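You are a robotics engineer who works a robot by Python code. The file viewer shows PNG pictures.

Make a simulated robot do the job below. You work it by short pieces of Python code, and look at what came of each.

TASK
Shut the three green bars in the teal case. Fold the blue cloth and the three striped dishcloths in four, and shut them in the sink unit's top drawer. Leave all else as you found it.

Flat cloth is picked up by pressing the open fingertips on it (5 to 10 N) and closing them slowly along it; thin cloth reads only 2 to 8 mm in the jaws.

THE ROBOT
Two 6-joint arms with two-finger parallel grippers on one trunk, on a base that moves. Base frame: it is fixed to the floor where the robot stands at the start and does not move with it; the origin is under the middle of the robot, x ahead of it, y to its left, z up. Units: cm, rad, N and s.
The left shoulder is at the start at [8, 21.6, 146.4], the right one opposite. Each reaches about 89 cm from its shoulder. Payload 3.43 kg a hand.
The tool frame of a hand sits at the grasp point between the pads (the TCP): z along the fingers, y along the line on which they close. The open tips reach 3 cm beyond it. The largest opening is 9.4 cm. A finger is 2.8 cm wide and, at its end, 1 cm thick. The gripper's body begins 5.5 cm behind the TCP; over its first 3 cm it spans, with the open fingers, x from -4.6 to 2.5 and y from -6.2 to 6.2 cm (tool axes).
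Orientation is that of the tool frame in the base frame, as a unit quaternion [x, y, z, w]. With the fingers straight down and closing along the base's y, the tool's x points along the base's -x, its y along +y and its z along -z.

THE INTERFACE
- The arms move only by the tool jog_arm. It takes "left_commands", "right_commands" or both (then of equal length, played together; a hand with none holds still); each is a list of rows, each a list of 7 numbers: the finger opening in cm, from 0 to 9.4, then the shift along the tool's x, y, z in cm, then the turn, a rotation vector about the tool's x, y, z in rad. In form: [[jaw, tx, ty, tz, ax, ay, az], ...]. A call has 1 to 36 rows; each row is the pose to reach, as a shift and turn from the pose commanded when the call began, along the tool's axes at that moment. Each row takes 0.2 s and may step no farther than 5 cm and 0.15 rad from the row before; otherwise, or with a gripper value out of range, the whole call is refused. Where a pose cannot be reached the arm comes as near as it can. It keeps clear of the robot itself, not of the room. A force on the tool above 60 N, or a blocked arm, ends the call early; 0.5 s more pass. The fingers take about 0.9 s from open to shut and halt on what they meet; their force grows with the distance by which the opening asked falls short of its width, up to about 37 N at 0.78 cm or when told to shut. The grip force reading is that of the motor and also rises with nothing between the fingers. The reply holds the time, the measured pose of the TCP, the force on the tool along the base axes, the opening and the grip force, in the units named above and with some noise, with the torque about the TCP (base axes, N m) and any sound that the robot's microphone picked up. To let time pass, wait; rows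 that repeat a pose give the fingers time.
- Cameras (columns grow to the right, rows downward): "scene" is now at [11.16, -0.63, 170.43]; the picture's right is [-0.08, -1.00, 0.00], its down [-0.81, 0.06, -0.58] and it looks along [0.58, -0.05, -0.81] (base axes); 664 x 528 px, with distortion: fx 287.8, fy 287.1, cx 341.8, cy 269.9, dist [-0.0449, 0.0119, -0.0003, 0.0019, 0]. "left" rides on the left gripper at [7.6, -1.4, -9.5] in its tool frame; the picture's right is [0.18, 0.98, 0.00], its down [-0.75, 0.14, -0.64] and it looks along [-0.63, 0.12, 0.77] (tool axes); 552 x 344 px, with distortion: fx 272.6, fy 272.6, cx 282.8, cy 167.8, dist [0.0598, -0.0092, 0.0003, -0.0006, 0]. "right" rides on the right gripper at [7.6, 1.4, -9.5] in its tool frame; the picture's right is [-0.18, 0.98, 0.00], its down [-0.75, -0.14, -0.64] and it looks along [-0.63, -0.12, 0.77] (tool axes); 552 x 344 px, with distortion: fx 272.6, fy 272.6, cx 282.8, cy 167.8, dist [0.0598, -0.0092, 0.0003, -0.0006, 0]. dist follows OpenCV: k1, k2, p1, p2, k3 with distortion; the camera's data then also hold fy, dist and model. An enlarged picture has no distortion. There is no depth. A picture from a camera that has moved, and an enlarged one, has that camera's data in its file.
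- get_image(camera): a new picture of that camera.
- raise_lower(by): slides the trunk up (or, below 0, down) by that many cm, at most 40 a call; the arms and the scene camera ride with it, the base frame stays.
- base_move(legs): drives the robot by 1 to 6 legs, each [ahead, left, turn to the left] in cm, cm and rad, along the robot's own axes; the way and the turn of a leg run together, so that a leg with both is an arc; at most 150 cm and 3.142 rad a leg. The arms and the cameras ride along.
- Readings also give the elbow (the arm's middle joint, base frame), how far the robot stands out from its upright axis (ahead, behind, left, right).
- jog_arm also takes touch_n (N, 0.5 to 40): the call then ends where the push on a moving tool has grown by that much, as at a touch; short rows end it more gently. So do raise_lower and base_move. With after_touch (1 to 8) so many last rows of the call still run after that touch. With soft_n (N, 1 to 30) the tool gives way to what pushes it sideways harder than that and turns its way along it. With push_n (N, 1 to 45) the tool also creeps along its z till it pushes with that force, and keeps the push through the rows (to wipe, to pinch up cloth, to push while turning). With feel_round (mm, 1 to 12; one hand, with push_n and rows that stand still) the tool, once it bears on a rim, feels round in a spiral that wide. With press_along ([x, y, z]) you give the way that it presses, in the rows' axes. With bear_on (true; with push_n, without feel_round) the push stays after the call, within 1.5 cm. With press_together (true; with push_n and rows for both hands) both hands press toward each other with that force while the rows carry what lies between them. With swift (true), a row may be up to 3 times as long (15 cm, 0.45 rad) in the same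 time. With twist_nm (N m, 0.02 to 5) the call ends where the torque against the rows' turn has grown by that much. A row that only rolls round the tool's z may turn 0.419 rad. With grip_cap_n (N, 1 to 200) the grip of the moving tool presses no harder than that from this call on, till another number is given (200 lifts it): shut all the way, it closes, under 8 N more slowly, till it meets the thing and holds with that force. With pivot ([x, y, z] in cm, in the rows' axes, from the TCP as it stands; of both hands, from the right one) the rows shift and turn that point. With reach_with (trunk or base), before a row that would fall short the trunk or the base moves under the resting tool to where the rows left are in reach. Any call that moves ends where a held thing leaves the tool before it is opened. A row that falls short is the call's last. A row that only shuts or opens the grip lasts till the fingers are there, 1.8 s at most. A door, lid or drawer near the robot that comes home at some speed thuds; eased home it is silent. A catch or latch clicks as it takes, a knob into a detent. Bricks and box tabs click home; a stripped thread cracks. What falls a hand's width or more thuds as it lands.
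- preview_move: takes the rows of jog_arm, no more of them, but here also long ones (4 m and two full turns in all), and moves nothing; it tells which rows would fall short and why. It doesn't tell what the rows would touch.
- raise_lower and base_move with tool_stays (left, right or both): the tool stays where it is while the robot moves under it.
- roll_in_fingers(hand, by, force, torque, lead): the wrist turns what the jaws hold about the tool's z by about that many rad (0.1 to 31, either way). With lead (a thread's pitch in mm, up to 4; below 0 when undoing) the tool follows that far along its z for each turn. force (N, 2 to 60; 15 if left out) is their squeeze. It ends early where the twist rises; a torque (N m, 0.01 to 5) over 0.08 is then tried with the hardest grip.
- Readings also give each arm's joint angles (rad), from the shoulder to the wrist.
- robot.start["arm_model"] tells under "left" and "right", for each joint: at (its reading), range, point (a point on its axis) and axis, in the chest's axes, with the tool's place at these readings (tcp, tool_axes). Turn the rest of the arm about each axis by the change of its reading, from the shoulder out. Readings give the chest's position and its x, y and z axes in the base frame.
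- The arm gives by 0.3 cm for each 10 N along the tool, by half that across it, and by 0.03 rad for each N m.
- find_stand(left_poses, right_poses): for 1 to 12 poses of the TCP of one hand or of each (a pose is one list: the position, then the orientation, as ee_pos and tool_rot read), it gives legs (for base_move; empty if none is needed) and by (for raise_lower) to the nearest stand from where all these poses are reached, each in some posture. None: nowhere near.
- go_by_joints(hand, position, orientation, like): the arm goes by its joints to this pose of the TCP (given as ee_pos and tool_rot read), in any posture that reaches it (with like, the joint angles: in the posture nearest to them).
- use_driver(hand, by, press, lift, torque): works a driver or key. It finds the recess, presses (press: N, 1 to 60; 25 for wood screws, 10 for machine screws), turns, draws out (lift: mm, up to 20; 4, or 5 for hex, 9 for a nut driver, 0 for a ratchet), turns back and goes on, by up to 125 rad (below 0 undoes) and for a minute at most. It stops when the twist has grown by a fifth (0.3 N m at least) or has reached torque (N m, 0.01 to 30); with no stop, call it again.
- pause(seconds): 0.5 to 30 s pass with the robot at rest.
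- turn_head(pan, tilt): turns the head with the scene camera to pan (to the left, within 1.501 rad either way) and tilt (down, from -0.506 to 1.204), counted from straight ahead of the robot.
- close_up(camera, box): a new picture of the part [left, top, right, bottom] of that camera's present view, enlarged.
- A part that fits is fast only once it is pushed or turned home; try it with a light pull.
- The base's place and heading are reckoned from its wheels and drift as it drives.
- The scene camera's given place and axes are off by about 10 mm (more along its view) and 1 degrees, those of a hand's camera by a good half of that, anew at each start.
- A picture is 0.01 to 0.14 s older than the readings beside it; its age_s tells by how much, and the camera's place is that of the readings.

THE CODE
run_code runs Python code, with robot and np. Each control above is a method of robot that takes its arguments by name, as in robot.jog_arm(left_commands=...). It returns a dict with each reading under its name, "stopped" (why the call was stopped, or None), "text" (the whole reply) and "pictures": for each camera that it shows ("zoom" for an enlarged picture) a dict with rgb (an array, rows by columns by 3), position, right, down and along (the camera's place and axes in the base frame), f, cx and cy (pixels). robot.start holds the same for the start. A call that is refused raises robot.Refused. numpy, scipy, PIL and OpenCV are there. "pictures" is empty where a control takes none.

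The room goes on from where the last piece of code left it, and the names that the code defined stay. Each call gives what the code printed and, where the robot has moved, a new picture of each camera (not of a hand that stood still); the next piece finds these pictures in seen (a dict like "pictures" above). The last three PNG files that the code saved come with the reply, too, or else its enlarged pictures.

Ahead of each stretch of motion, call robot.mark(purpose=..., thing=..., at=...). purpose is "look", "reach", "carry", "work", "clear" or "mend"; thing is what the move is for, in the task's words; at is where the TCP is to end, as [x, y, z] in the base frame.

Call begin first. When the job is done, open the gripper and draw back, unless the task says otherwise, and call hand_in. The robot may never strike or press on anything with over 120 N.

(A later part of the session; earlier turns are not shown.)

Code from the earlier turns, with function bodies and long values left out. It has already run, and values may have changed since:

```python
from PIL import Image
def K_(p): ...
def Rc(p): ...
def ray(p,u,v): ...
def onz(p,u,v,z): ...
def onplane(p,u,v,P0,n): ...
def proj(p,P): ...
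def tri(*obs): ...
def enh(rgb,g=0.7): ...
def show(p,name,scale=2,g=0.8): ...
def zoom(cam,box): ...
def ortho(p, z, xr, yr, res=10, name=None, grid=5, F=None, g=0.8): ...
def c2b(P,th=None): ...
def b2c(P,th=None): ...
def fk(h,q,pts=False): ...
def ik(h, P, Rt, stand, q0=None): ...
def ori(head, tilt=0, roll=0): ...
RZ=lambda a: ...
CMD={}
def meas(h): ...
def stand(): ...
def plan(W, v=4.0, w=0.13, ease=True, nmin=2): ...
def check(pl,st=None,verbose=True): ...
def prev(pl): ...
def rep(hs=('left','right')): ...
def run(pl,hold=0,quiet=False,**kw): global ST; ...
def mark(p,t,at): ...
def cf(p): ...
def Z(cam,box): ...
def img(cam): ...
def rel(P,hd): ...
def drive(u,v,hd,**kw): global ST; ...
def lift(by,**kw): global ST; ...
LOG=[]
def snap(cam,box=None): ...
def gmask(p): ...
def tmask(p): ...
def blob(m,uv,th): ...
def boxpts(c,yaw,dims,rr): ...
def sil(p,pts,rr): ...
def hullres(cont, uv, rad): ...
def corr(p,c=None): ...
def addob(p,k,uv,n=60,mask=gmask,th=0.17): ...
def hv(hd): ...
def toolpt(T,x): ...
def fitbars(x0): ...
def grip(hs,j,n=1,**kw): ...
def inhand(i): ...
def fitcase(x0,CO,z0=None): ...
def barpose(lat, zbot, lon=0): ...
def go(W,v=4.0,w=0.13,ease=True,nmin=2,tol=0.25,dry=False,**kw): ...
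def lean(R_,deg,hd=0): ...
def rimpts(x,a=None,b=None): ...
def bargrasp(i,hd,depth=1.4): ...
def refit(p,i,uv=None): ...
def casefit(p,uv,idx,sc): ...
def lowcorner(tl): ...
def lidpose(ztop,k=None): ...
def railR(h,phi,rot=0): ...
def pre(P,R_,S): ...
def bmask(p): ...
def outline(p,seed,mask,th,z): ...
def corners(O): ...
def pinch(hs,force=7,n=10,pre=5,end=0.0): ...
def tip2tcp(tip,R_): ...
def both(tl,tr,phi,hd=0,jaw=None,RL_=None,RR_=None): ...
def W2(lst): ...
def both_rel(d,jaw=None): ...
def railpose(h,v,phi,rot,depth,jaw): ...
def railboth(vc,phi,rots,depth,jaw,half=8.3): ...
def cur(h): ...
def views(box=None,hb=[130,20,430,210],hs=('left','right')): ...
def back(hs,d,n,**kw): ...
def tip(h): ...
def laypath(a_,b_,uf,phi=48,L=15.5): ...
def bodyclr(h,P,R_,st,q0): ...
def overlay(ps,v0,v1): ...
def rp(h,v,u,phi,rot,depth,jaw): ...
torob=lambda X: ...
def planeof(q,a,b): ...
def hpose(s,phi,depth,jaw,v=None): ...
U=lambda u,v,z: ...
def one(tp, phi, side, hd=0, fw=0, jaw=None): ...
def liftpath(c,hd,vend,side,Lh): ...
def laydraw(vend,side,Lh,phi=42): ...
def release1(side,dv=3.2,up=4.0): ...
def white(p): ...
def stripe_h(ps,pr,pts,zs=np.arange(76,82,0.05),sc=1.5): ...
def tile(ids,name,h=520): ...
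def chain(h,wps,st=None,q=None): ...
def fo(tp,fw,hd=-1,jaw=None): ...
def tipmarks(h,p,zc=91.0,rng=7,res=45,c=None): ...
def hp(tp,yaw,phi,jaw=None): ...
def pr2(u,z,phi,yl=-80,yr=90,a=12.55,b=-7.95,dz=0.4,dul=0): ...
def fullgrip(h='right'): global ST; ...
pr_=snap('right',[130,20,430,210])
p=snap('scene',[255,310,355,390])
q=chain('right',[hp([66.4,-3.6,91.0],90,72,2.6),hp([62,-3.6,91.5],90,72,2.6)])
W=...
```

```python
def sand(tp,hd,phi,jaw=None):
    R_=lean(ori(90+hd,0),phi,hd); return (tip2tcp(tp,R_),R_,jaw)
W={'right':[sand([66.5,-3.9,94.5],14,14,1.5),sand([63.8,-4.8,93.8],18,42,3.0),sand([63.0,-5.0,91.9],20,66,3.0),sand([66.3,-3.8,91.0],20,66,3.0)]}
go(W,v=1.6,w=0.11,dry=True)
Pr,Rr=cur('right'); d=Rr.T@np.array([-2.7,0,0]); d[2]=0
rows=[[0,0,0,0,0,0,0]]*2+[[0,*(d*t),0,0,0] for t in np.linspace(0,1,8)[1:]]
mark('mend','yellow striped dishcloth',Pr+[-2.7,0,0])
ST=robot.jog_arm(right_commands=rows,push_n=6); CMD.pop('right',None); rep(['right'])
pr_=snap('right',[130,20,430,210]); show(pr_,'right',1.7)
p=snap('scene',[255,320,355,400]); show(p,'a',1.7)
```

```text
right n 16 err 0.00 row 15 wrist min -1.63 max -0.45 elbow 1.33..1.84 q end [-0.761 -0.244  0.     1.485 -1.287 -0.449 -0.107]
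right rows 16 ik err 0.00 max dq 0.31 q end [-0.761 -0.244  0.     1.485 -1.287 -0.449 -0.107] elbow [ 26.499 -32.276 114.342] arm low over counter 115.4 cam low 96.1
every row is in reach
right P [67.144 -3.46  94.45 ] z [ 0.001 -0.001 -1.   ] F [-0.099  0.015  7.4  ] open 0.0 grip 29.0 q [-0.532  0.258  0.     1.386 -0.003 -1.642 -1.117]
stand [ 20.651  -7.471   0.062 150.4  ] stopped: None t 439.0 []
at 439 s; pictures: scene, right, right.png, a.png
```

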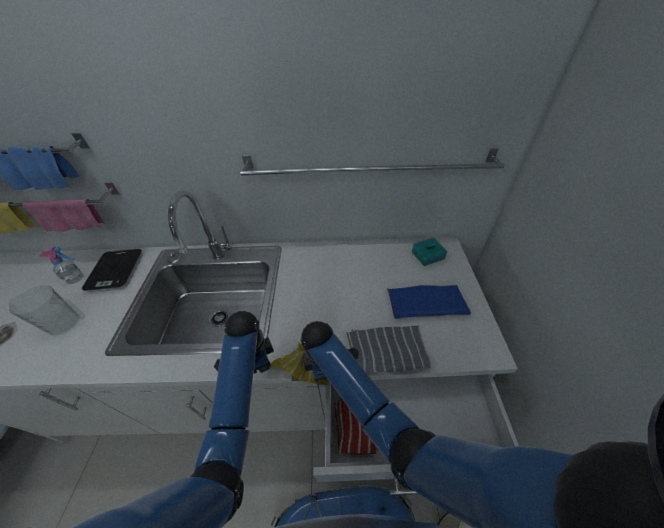

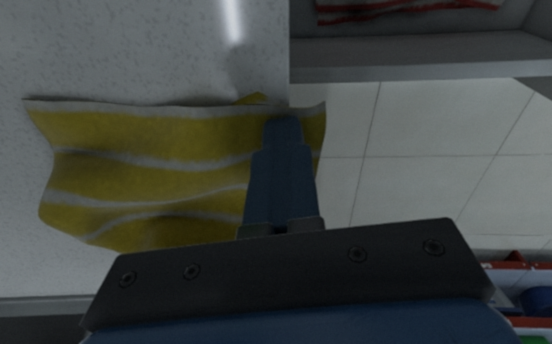

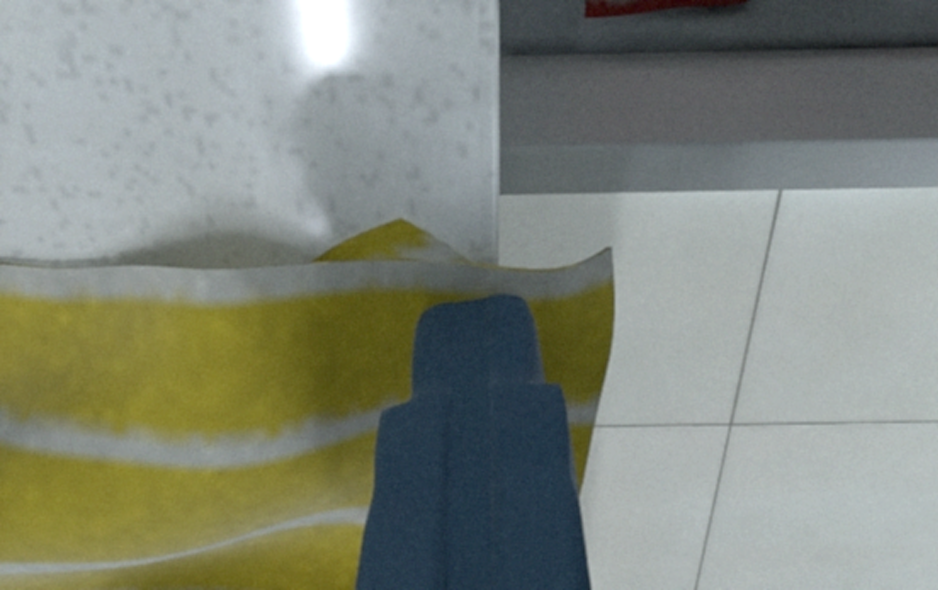

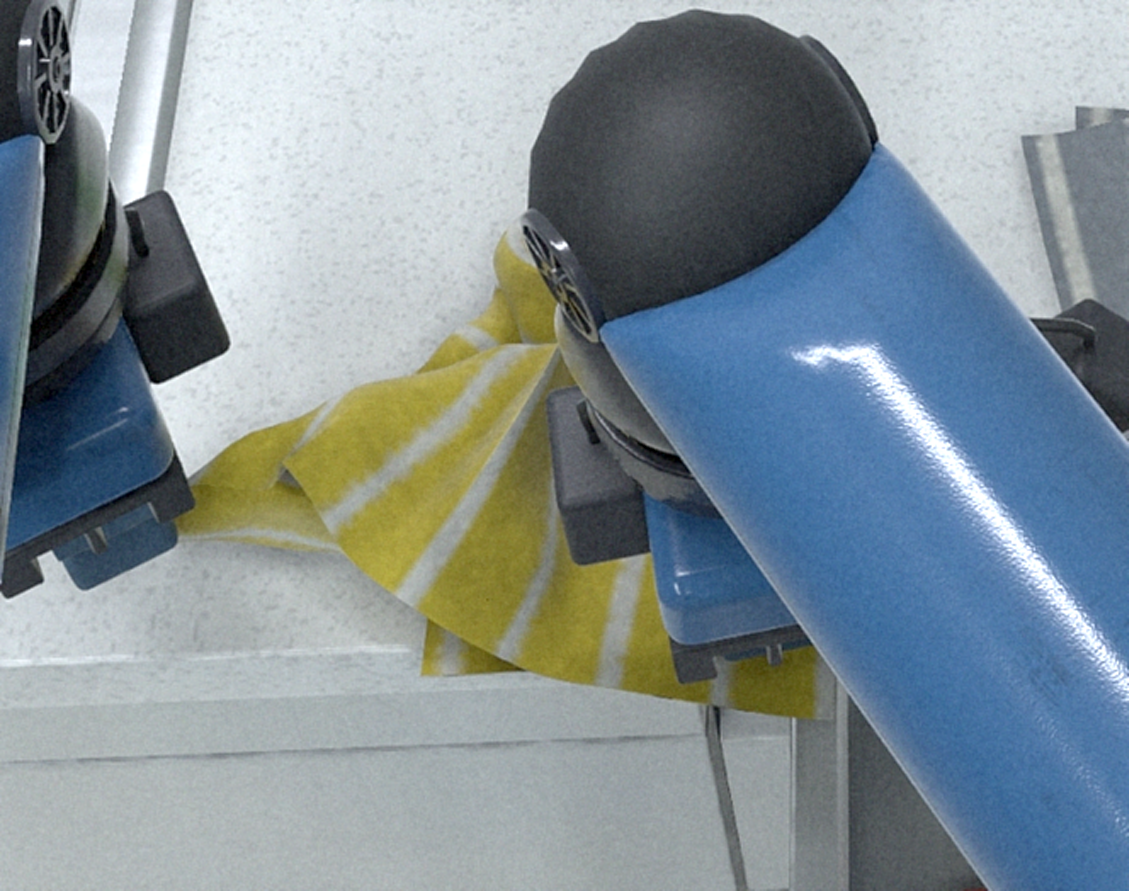

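```python
W={'right':[sand([66.5,-3.9,94.3],13,14,1.5),sand([63.6,-4.6,93.6],15,42,3.2),sand([62.8,-4.7,91.3],16,66,3.6)]}
go(W,v=1.6,w=0.11,dry=True)
mark('mend','yellow striped dishcloth',sand([66.1,-3.8,90.7],16,66)[0])
go(W,v=1.6,w=0.11)
pr_=snap('right'); show(pr_,'right',1.8)
p=snap('scene',[290,350,350,400]); show(p,'a',1.5)
```

```text
right n 13 err 0.00 row 0 wrist min -1.64 max -0.65 elbow 1.42..1.83 q end [-0.91  -0.3    0.     1.539 -1.31  -0.648  0.003]
right rows 13 ik err 0.00 max dq 0.25 q end [-0.91  -0.3    0.     1.539 -1.31  -0.648  0.003] elbow [ 25.914 -34.416 114.695] arm low over counter 115.4 cam low 96.4
every row is in reach
right P [60.059 -5.416 92.24 ] z [ 0.873  0.257 -0.414] F [-3.823  4.122  2.2  ] open 3.61 grip 0.1 q [-0.911 -0.302  0.     1.536 -1.304 -0.641  0.005]
stand [ 20.725  -7.452   0.062 150.39 ] stopped: None t 442.0 []
at 442 s; pictures: scene, right, right.png, a.png
```

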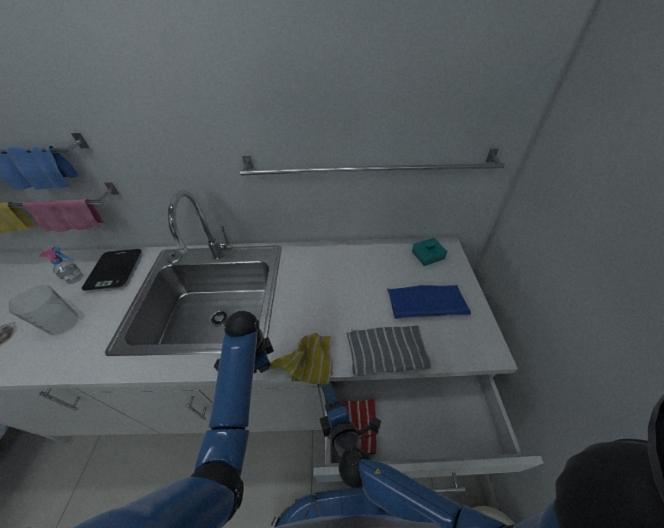

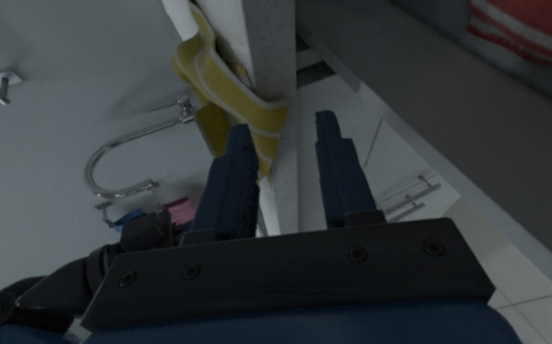

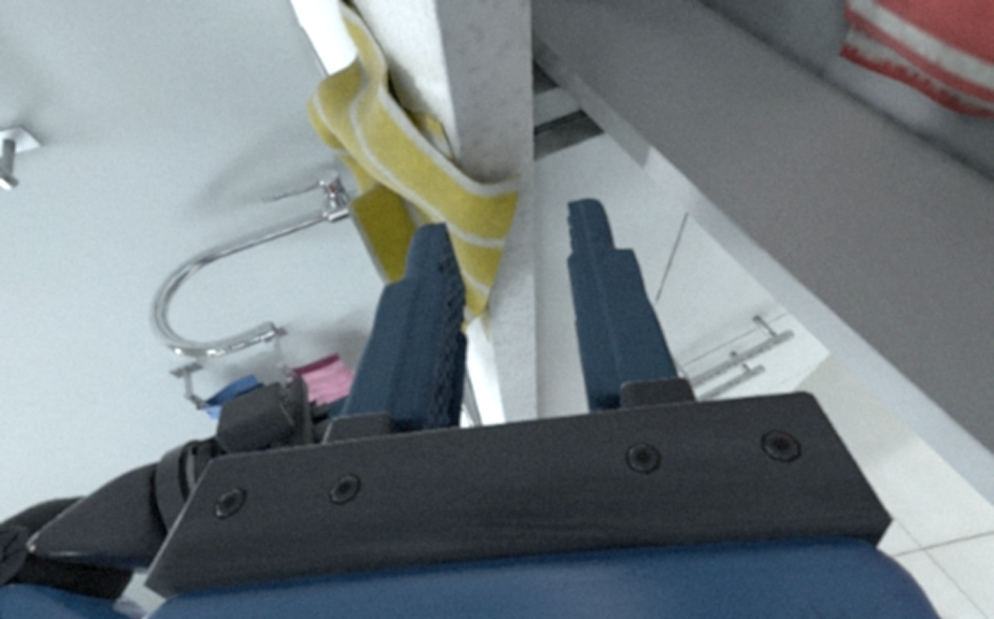

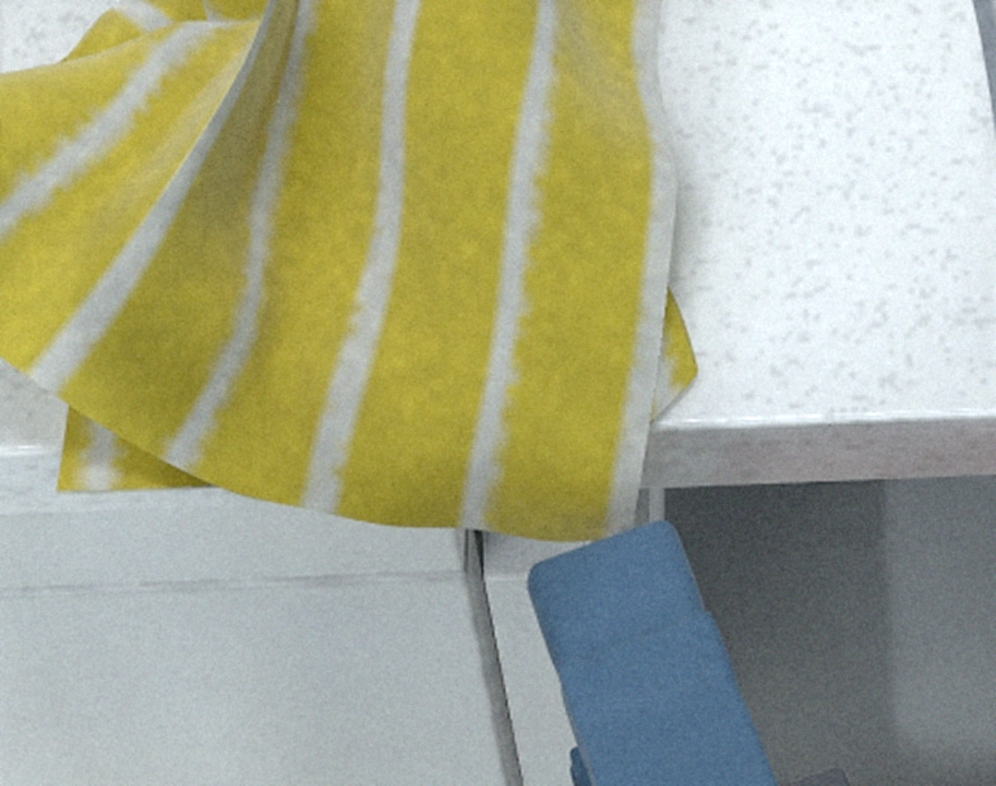

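```python
pr_,ps=[corr(x) for x in LOG[-2:]]
print('s8',tri((ps,470/1.5,527/1.5),(pr_,505/1.8,245/1.8)))
print('s7',tri((ps,318/1.5,510/1.5),(pr_,491/1.8,288/1.8)))
print('corner',[np.round(onplane(pr_,519/1.8,178/1.8,np.array([0,v,0]),np.array([0,1,0])),2) for v in (-4.4,-4.8,-5.2)])
print('edge',[np.round(onplane(pr_,x/1.8,y/1.8,np.array([0,0,90.82]),np.array([0,0,1])),2) for x,y in ((447,100),(457,160))],[np.round(onplane(pr_,x/1.8,y/1.8,np.array([66.8,0,0]),np.array([1,0,0])),2) for x,y in ((532,100),(535,300))])
```

```text
s8 (array([65.46 , -1.753, 90.155]), [0.05, 0.05])
s7 (array([65.739,  1.079, 90.873]), [0.12, 0.12])
corner [array([66.  , -4.4 , 89.15]), array([65.57, -4.8 , 89.35]), array([65.15, -5.2 , 89.55])]
edge [array([67.77, -7.1 , 90.82]), array([67.85, -4.61, 90.82])] [array([66.8 , -6.73, 88.13]), array([66.8 ,  4.95, 88.2 ])]
at 442 s; pictures: none, as the robot has not moved
```

```python
def sandL(Lp,hd,phi,j):
    n=np.r_[np.cos(np.radians(phi))*hv(hd)[:2],np.sin(np.radians(phi))]
    return sand(np.array(Lp,float)+n*j/2,hd,phi,j)
W={'right':[sandL([63.6,-4.3,88.4],16,69,3.8),sandL([66.2,-3.6,88.45],16,70,3.8)]}
go(W,v=0.8,w=0.1,dry=True)
go(W,v=0.8,w=0.1,touch_n=10)
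pr_=snap('right',[150,20,420,220]); show(pr_,'right',1.8)
```

```text
right n 7 err 0.00 row 0 wrist min -0.64 max -0.56 elbow 1.36..1.52 q end [-0.822 -0.19   0.     1.358 -1.549 -0.564  0.206]
right rows 7 ik err 0.00 max dq 0.08 q end [-0.822 -0.19   0.     1.358 -1.549 -0.564  0.206] elbow [ 27.984 -30.969 114.117] arm low over counter None cam low 94.5
every row is in reach
right P [64.13  -4.316 91.34 ] z [ 0.905  0.258 -0.337] F [-6.117  7.     1.8  ] open 3.91 grip 0.0 q [-0.822 -0.192  0.     1.36  -1.559 -0.567  0.211]
stand [ 20.723  -7.462   0.062 150.39 ] stopped: None t 444.4 []
at 444 s; pictures: scene, right, right.png
```

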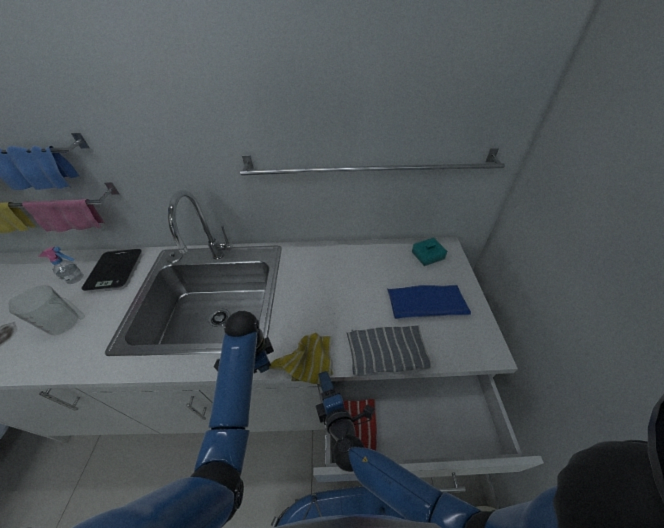

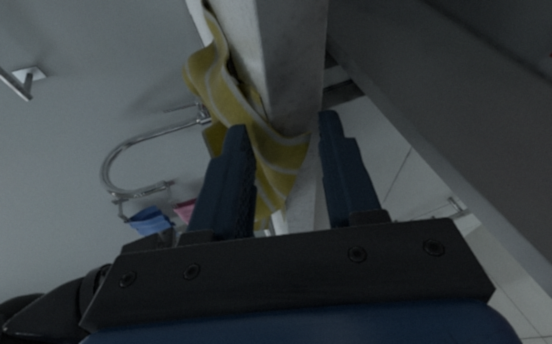

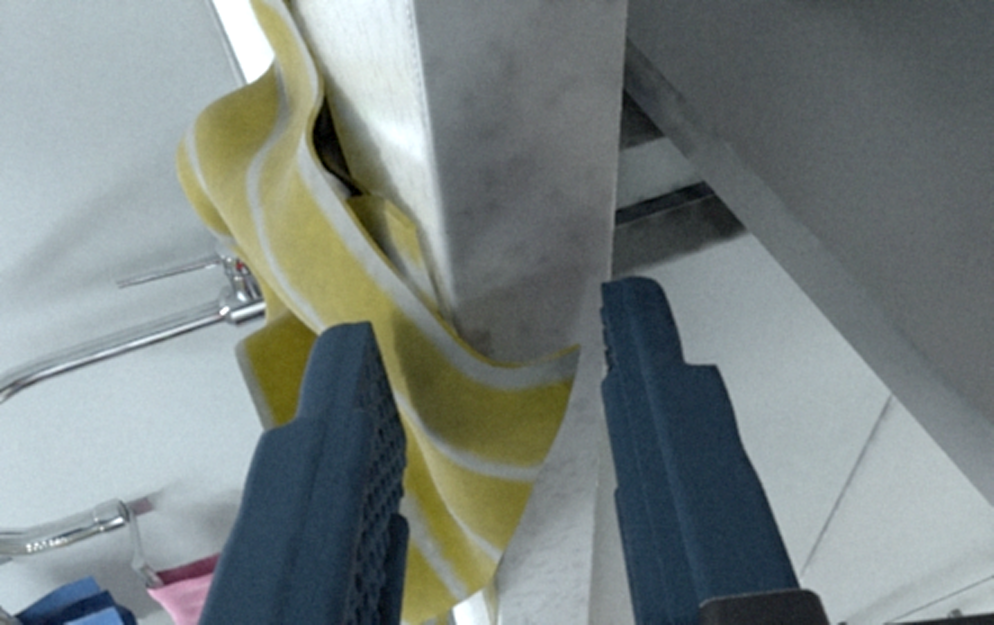

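```python
CMD.clear()
W={'right':[sandL([66.15,-3.6,89.1],16,70,3.4),sandL([65.8,-3.7,89.7],16,70,2.8),sandL([66.1,-3.6,90.35],16,70,1.7)]}
go(W,v=0.4,w=0.1,touch_n=12)
pr_=snap('right',[150,20,420,220]); show(pr_,'a',1.8)
grip('right',0.0); fullgrip()
pr_=snap('right',[150,20,420,220]); show(pr_,'right',1.8)
```

```text
right P [63.622 -4.269 92.15 ] z [ 0.902  0.258 -0.346] F [-4.799  5.687  1.   ] open 1.7 grip 0.1 q [-0.836 -0.213  0.     1.414 -1.487 -0.579  0.141]
stand [ 20.725  -7.452   0.062 150.39 ] stopped: None t 445.8 []
right P [63.677 -4.237 92.29 ] z [ 0.904  0.257 -0.343] F [-4.533  5.444  3.6  ] open 0.41 grip 9.0 q [-0.836 -0.211  0.     1.414 -1.492 -0.581  0.147]
stand [ 20.682  -7.466   0.062 150.39 ] stopped: None t 451.0 []
right P [63.733 -4.205 92.49 ] z [ 0.909  0.259 -0.328] F [-2.957  4.496  9.9  ] open 0.28 grip 37.1 q [-0.836 -0.209  0.     1.41  -1.518 -0.583  0.171]
stand [ 20.628  -7.488   0.062 150.41 ] stopped: None t 452.7 []
at 453 s; pictures: scene, right, a.png, right.png
```

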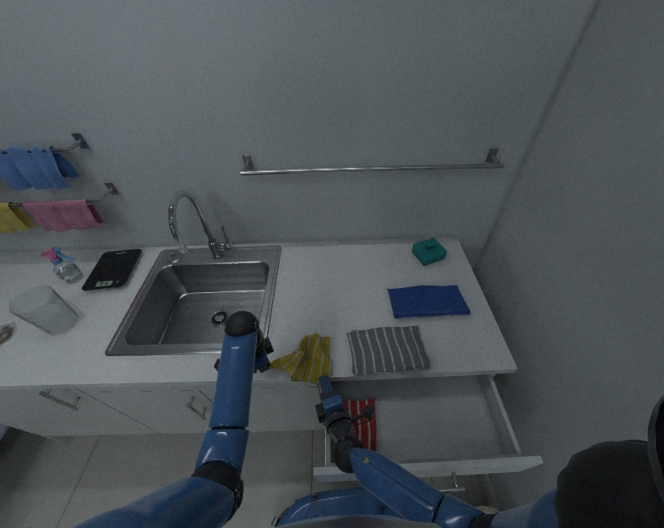

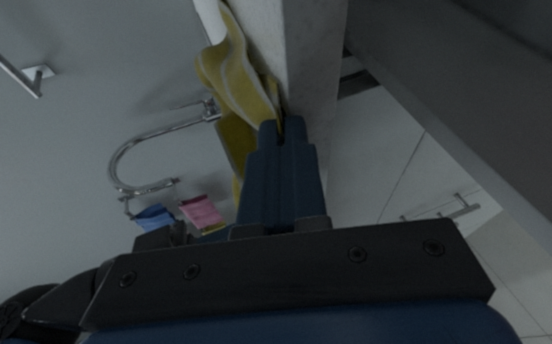

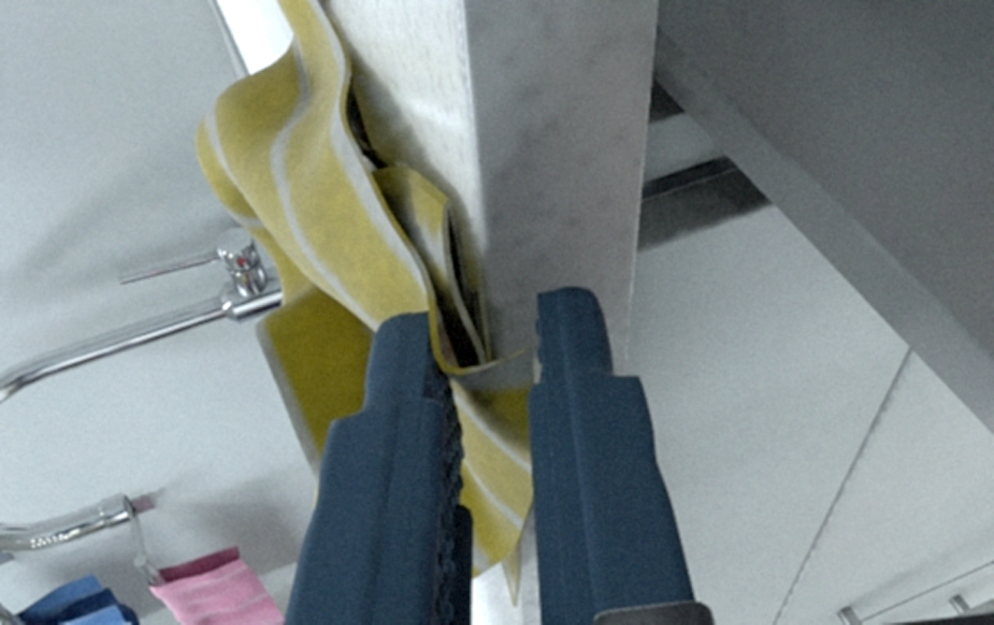

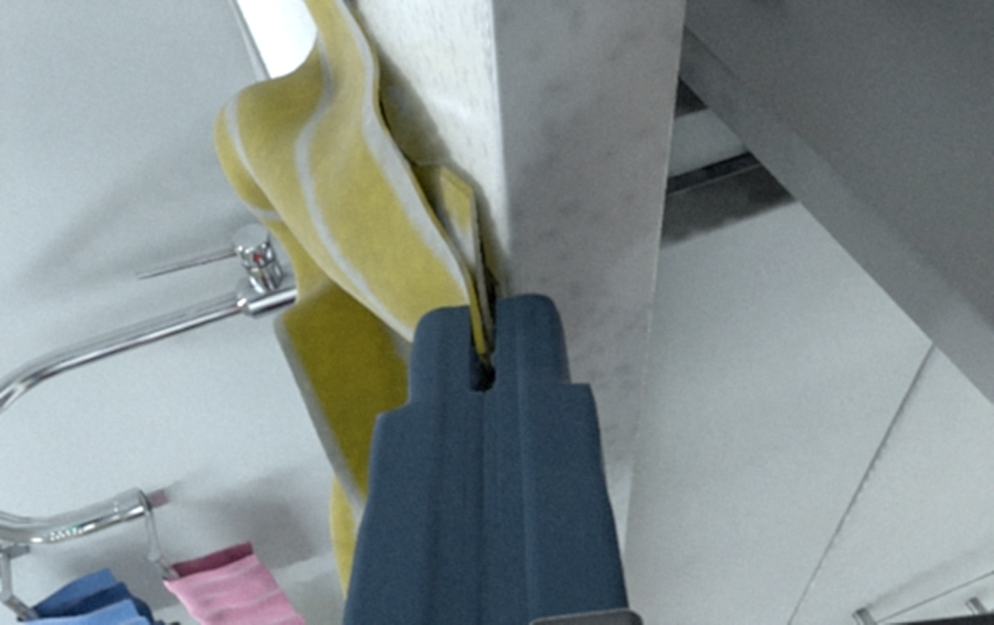

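```python
CMD.clear()
L=[(hp([69.5,14,95.5],-70,3),sand([66.2,-3.6,93.2],15,66)),(hp([70,14,100.5],-92,14),sand([69,-4.2,100],8,48))]
go(W2(L),v=1.3,w=0.1,dry=True)
go(W2(L),v=1.3,w=0.1)
p=snap('scene',[255,305,365,393]); show(p,'a',1.7)
pr_=snap('right'); show(pr_,'right',1.8)
pl_=snap('left'); show(pl_,'left',1.8)
```

```text
left n 10 err 0.00 row 0 wrist min -1.75 max -1.72 elbow 1.59..1.89 q end [-0.076  0.072  0.     1.892 -0.003 -1.72  -1.593]
right n 10 err 0.00 row 0 wrist min -1.08 max -0.58 elbow 1.43..1.87 q end [-0.726 -0.13   0.     1.871 -0.533 -1.081 -0.83 ]
left rows 10 ik err 0.00 max dq 0.06 q end [-0.076  0.072  0.     1.892 -0.003 -1.72  -1.593] elbow [ 33.562  14.433 114.549] arm low over counter 117.5 cam low 106.9
right rows 10 ik err 0.00 max dq 0.19 q end [-0.726 -0.13   0.     1.871 -0.533 -1.081 -0.83 ] elbow [ 29.194 -29.254 114.01 ] arm low over counter None cam low 96.0
every row is in reach
left P [ 69.361  14.036 103.32 ] z [ 0.234  0.001 -0.972] F [0.015 0.099 1.9  ] open 0.09 grip 36.8 q [-0.075  0.075  0.     1.888 -0.003 -1.724 -1.593]
right P [ 66.844  -4.496 101.64 ] z [ 0.725  0.096 -0.682] F [-4.818  3.565  1.8  ] open 0.25 grip 36.8 q [-0.726 -0.124  0.     1.862 -0.525 -1.096 -0.838]
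stand [ 20.71   -7.481   0.062 150.39 ] stopped: None t 455.2 []
at 455 s; pictures: scene, right, left, a.png, right.png, left.png
```

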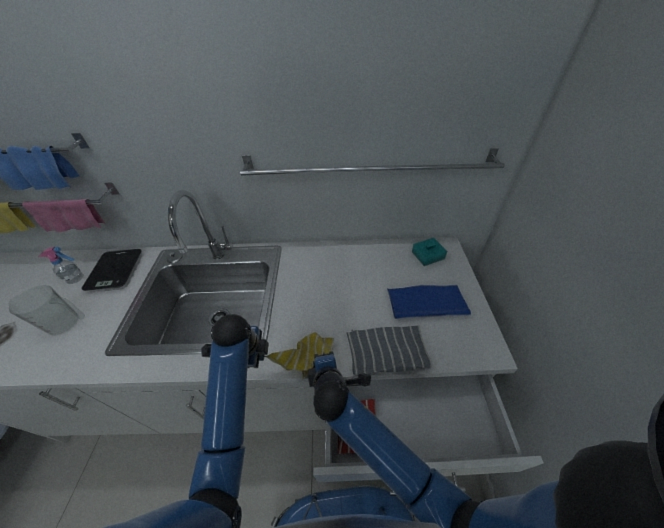

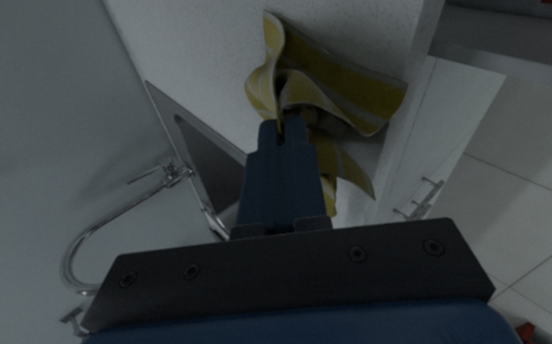

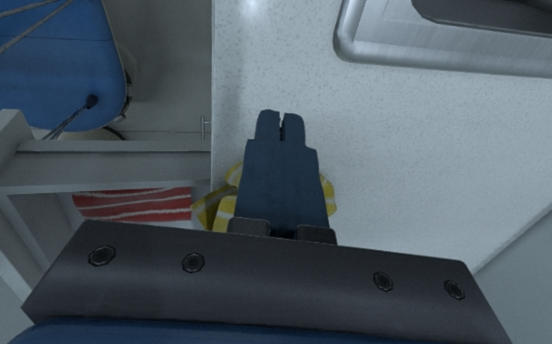

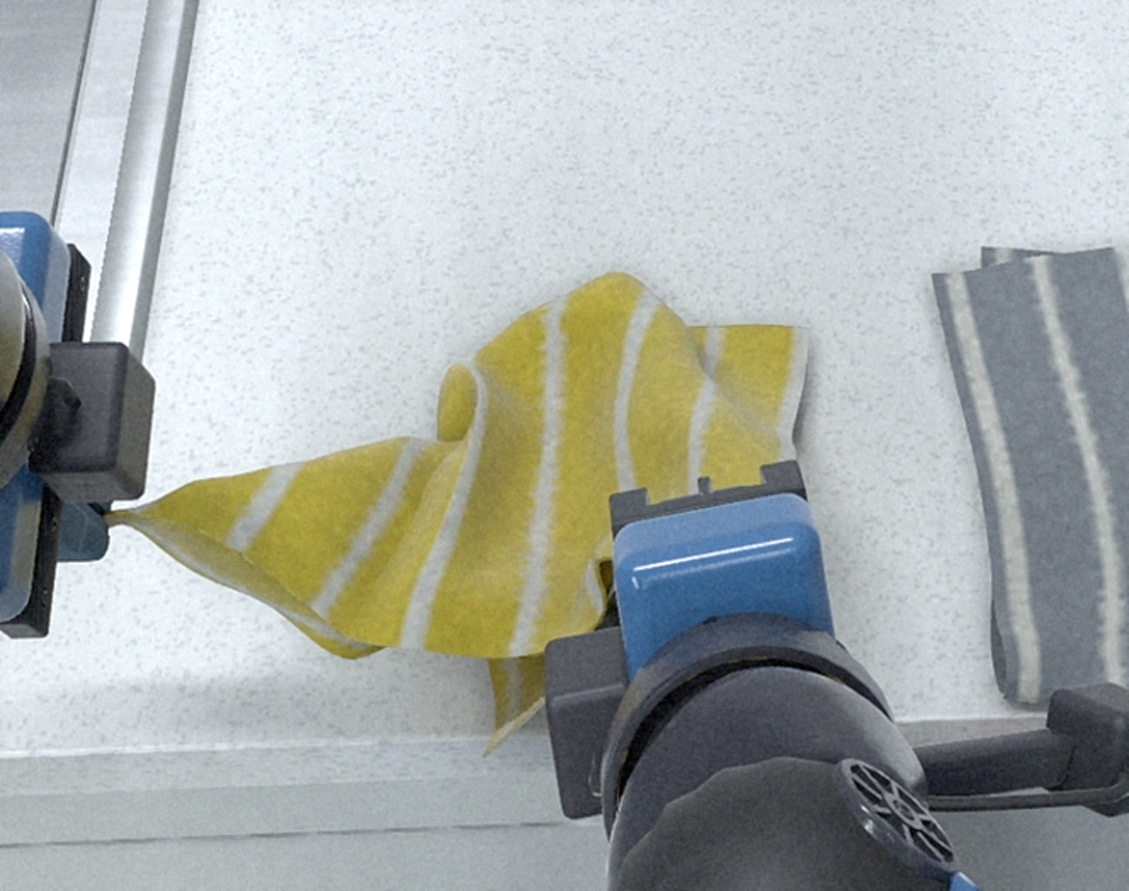

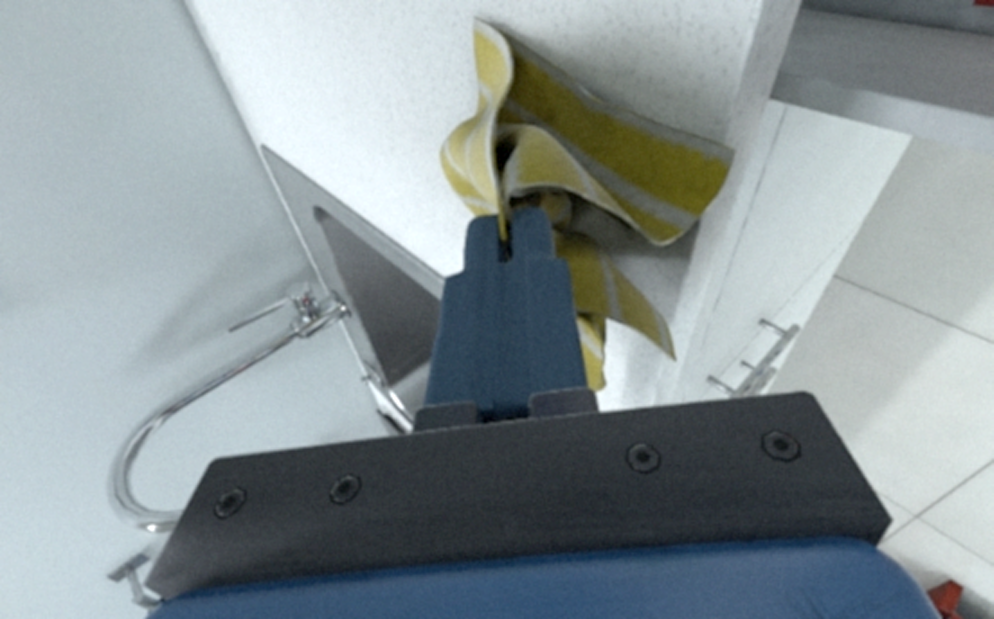

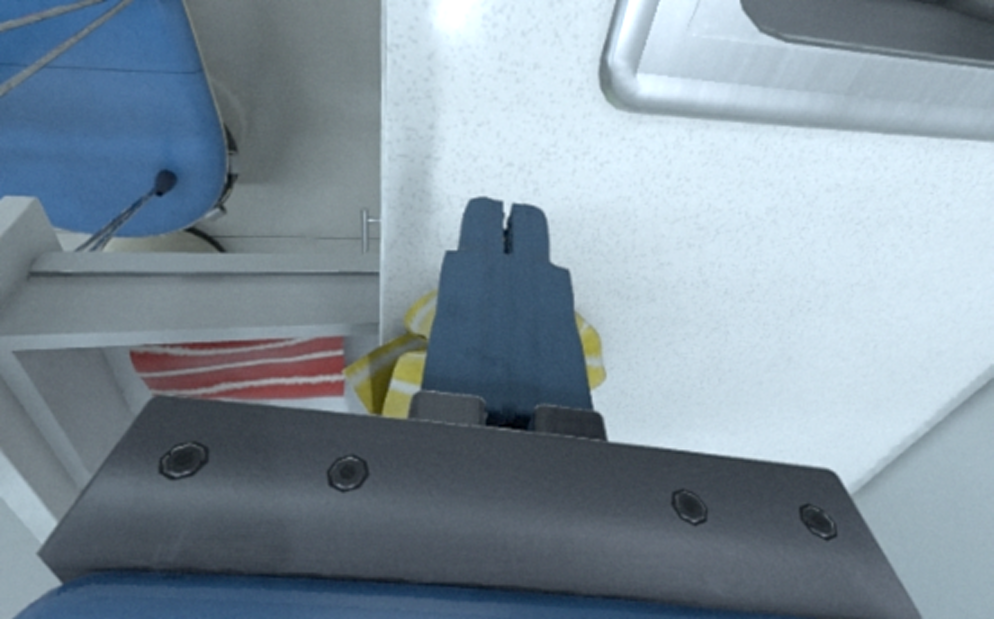

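```python
def side_(tp,phi,yaw=90,hd=90,jaw=None,fw=0):
    R_=lean(lean(ori(yaw,0),phi,hd),fw,0); return (tip2tcp(tp,R_),R_,jaw)
W={'left':[hp([71,12.5,103],-92,16),hp([75,8.5,116],-92,32),hp([77,7,128],-92,45)],
   'right':[sand([66.8,-7,101.5],12,44,3.5),side_([70,-12,104],28,jaw=4,fw=20),side_([75,-12,105],52,jaw=4,fw=5)]}
go(W,v=2.6,w=0.11,dry=True)
mark('mend','yellow striped dishcloth',W['right'][-1][0])
grip('right',3.0)
go(W,v=2.6,w=0.11)
p=snap('scene',[240,255,380,385]); show(p,'a',1.7)
pr_=snap('right'); show(pr_,'right',1.8)
pl_=snap('left'); show(pl_,'left',1.8)
```

```text
left n 14 err 0.00 row 13 wrist min -1.90 max -1.73 elbow 1.90..2.31 q end [-0.286  0.364  0.     2.313 -0.167 -1.901 -1.5  ]
right n 14 err 0.00 row 4 wrist min -1.69 max -1.10 elbow 1.56..2.12 q end [ 0.108  0.234  0.     1.559  0.919 -1.689 -1.491]
left rows 14 ik err 0.00 max dq 0.04 q end [-0.286  0.364  0.     2.313 -0.167 -1.901 -1.5  ] elbow [ 43.301  10.893 117.867] arm low over counter 123.6 cam low 113.0
right rows 14 ik err 0.00 max dq 0.16 q end [ 0.108  0.234  0.     1.559  0.919 -1.689 -1.491] elbow [ 41.997 -29.065 116.014] arm low over counter 118.7 cam low 106.7
every row is in reach
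right P [ 66.864  -4.499 101.6  ] z [ 0.725  0.096 -0.682] F [-4.849  3.368  2.   ] open 2.97 grip 0.1 q [-0.724 -0.124  0.     1.862 -0.525 -1.094 -0.838]
stand [ 20.71   -7.481   0.062 150.39 ] stopped: None t 455.9 []
left P [ 75.123   7.1   130.05 ] z [ 0.704 -0.003 -0.711] F [ 0.913 -0.645 -0.8  ] open 0.09 grip 37.3 q [-0.279  0.37   0.     2.306 -0.159 -1.902 -1.499]
right P [ 74.853 -14.353 106.83 ] z [ 0.056  0.792 -0.608] F [-1.638  1.868  1.3  ] open 3.86 grip 0.1 q [ 0.11   0.232  0.     1.559  0.927 -1.688 -1.494]
stand [ 20.743  -7.465   0.062 150.39 ] stopped: None t 459.4 []
at 461 s; pictures: scene, right, left, a.png, right.png, left.png
```

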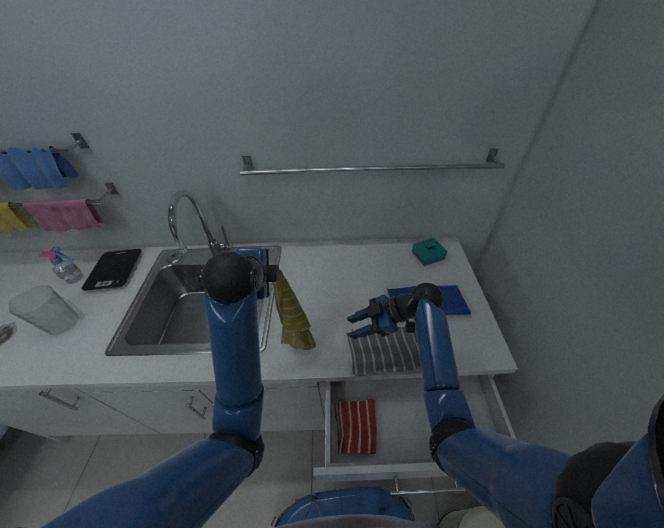

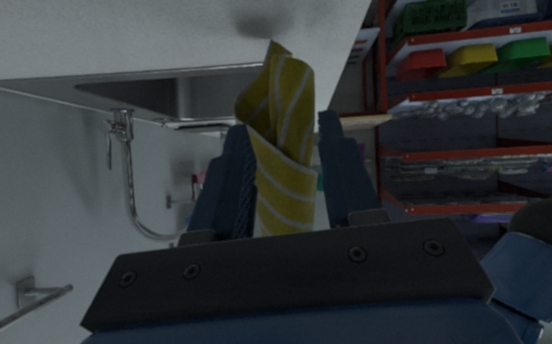

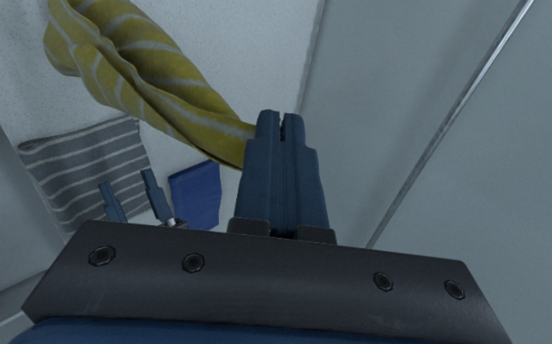

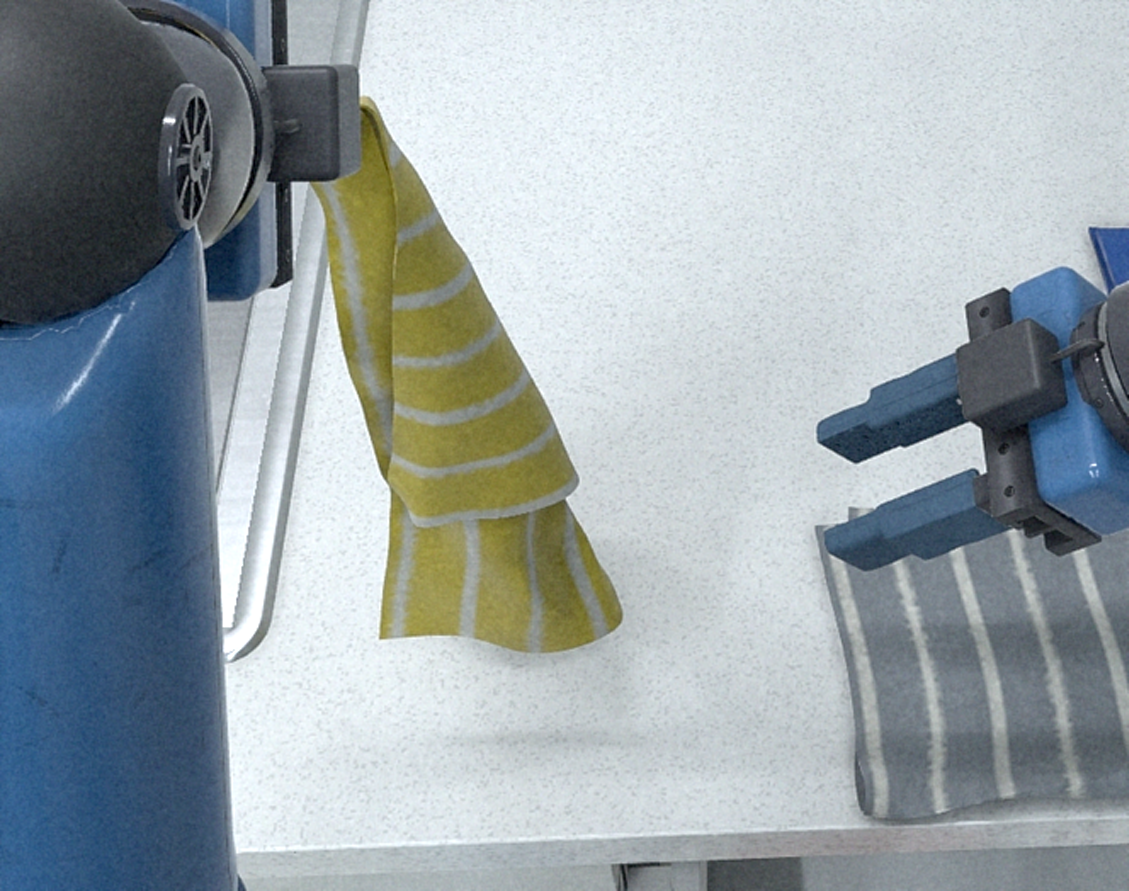

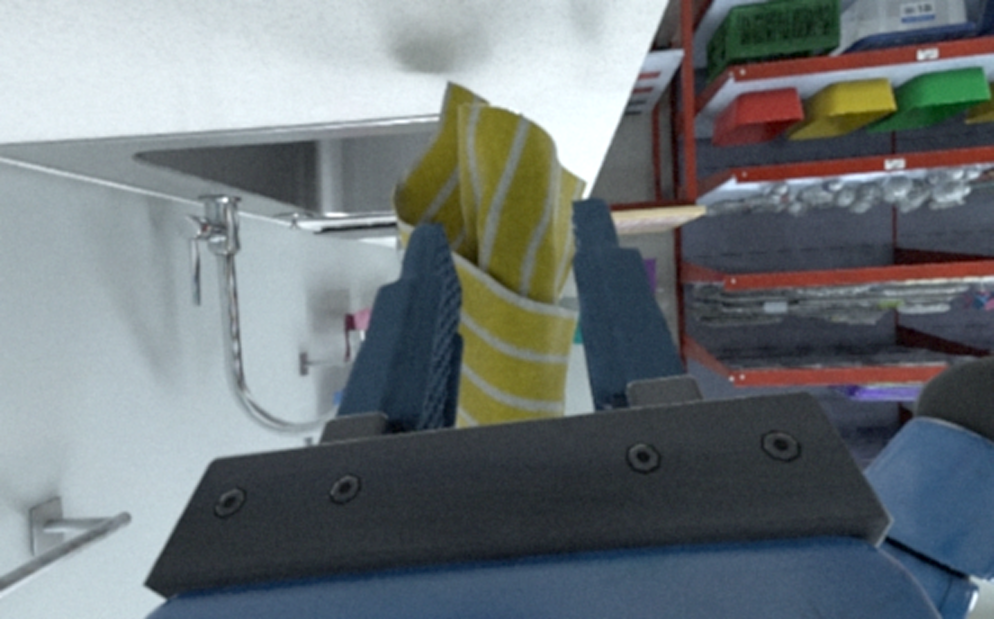

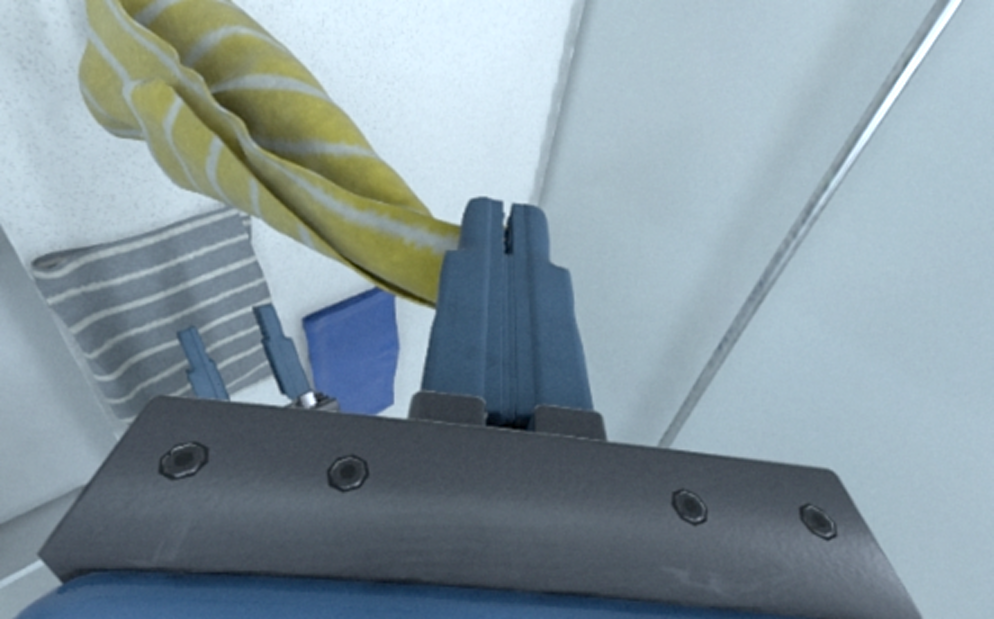

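```python
z1=snap('scene',[272,300,326,354]); show(z1,'a',1.6)
z2=snap('right',[195,30,355,240]); show(z2,'right',2.2)
z3=snap('left',[30,0,190,140]); show(z3,'left',2.0)
```

```text
at 464 s; pictures: a.png, right.png, left.png
```

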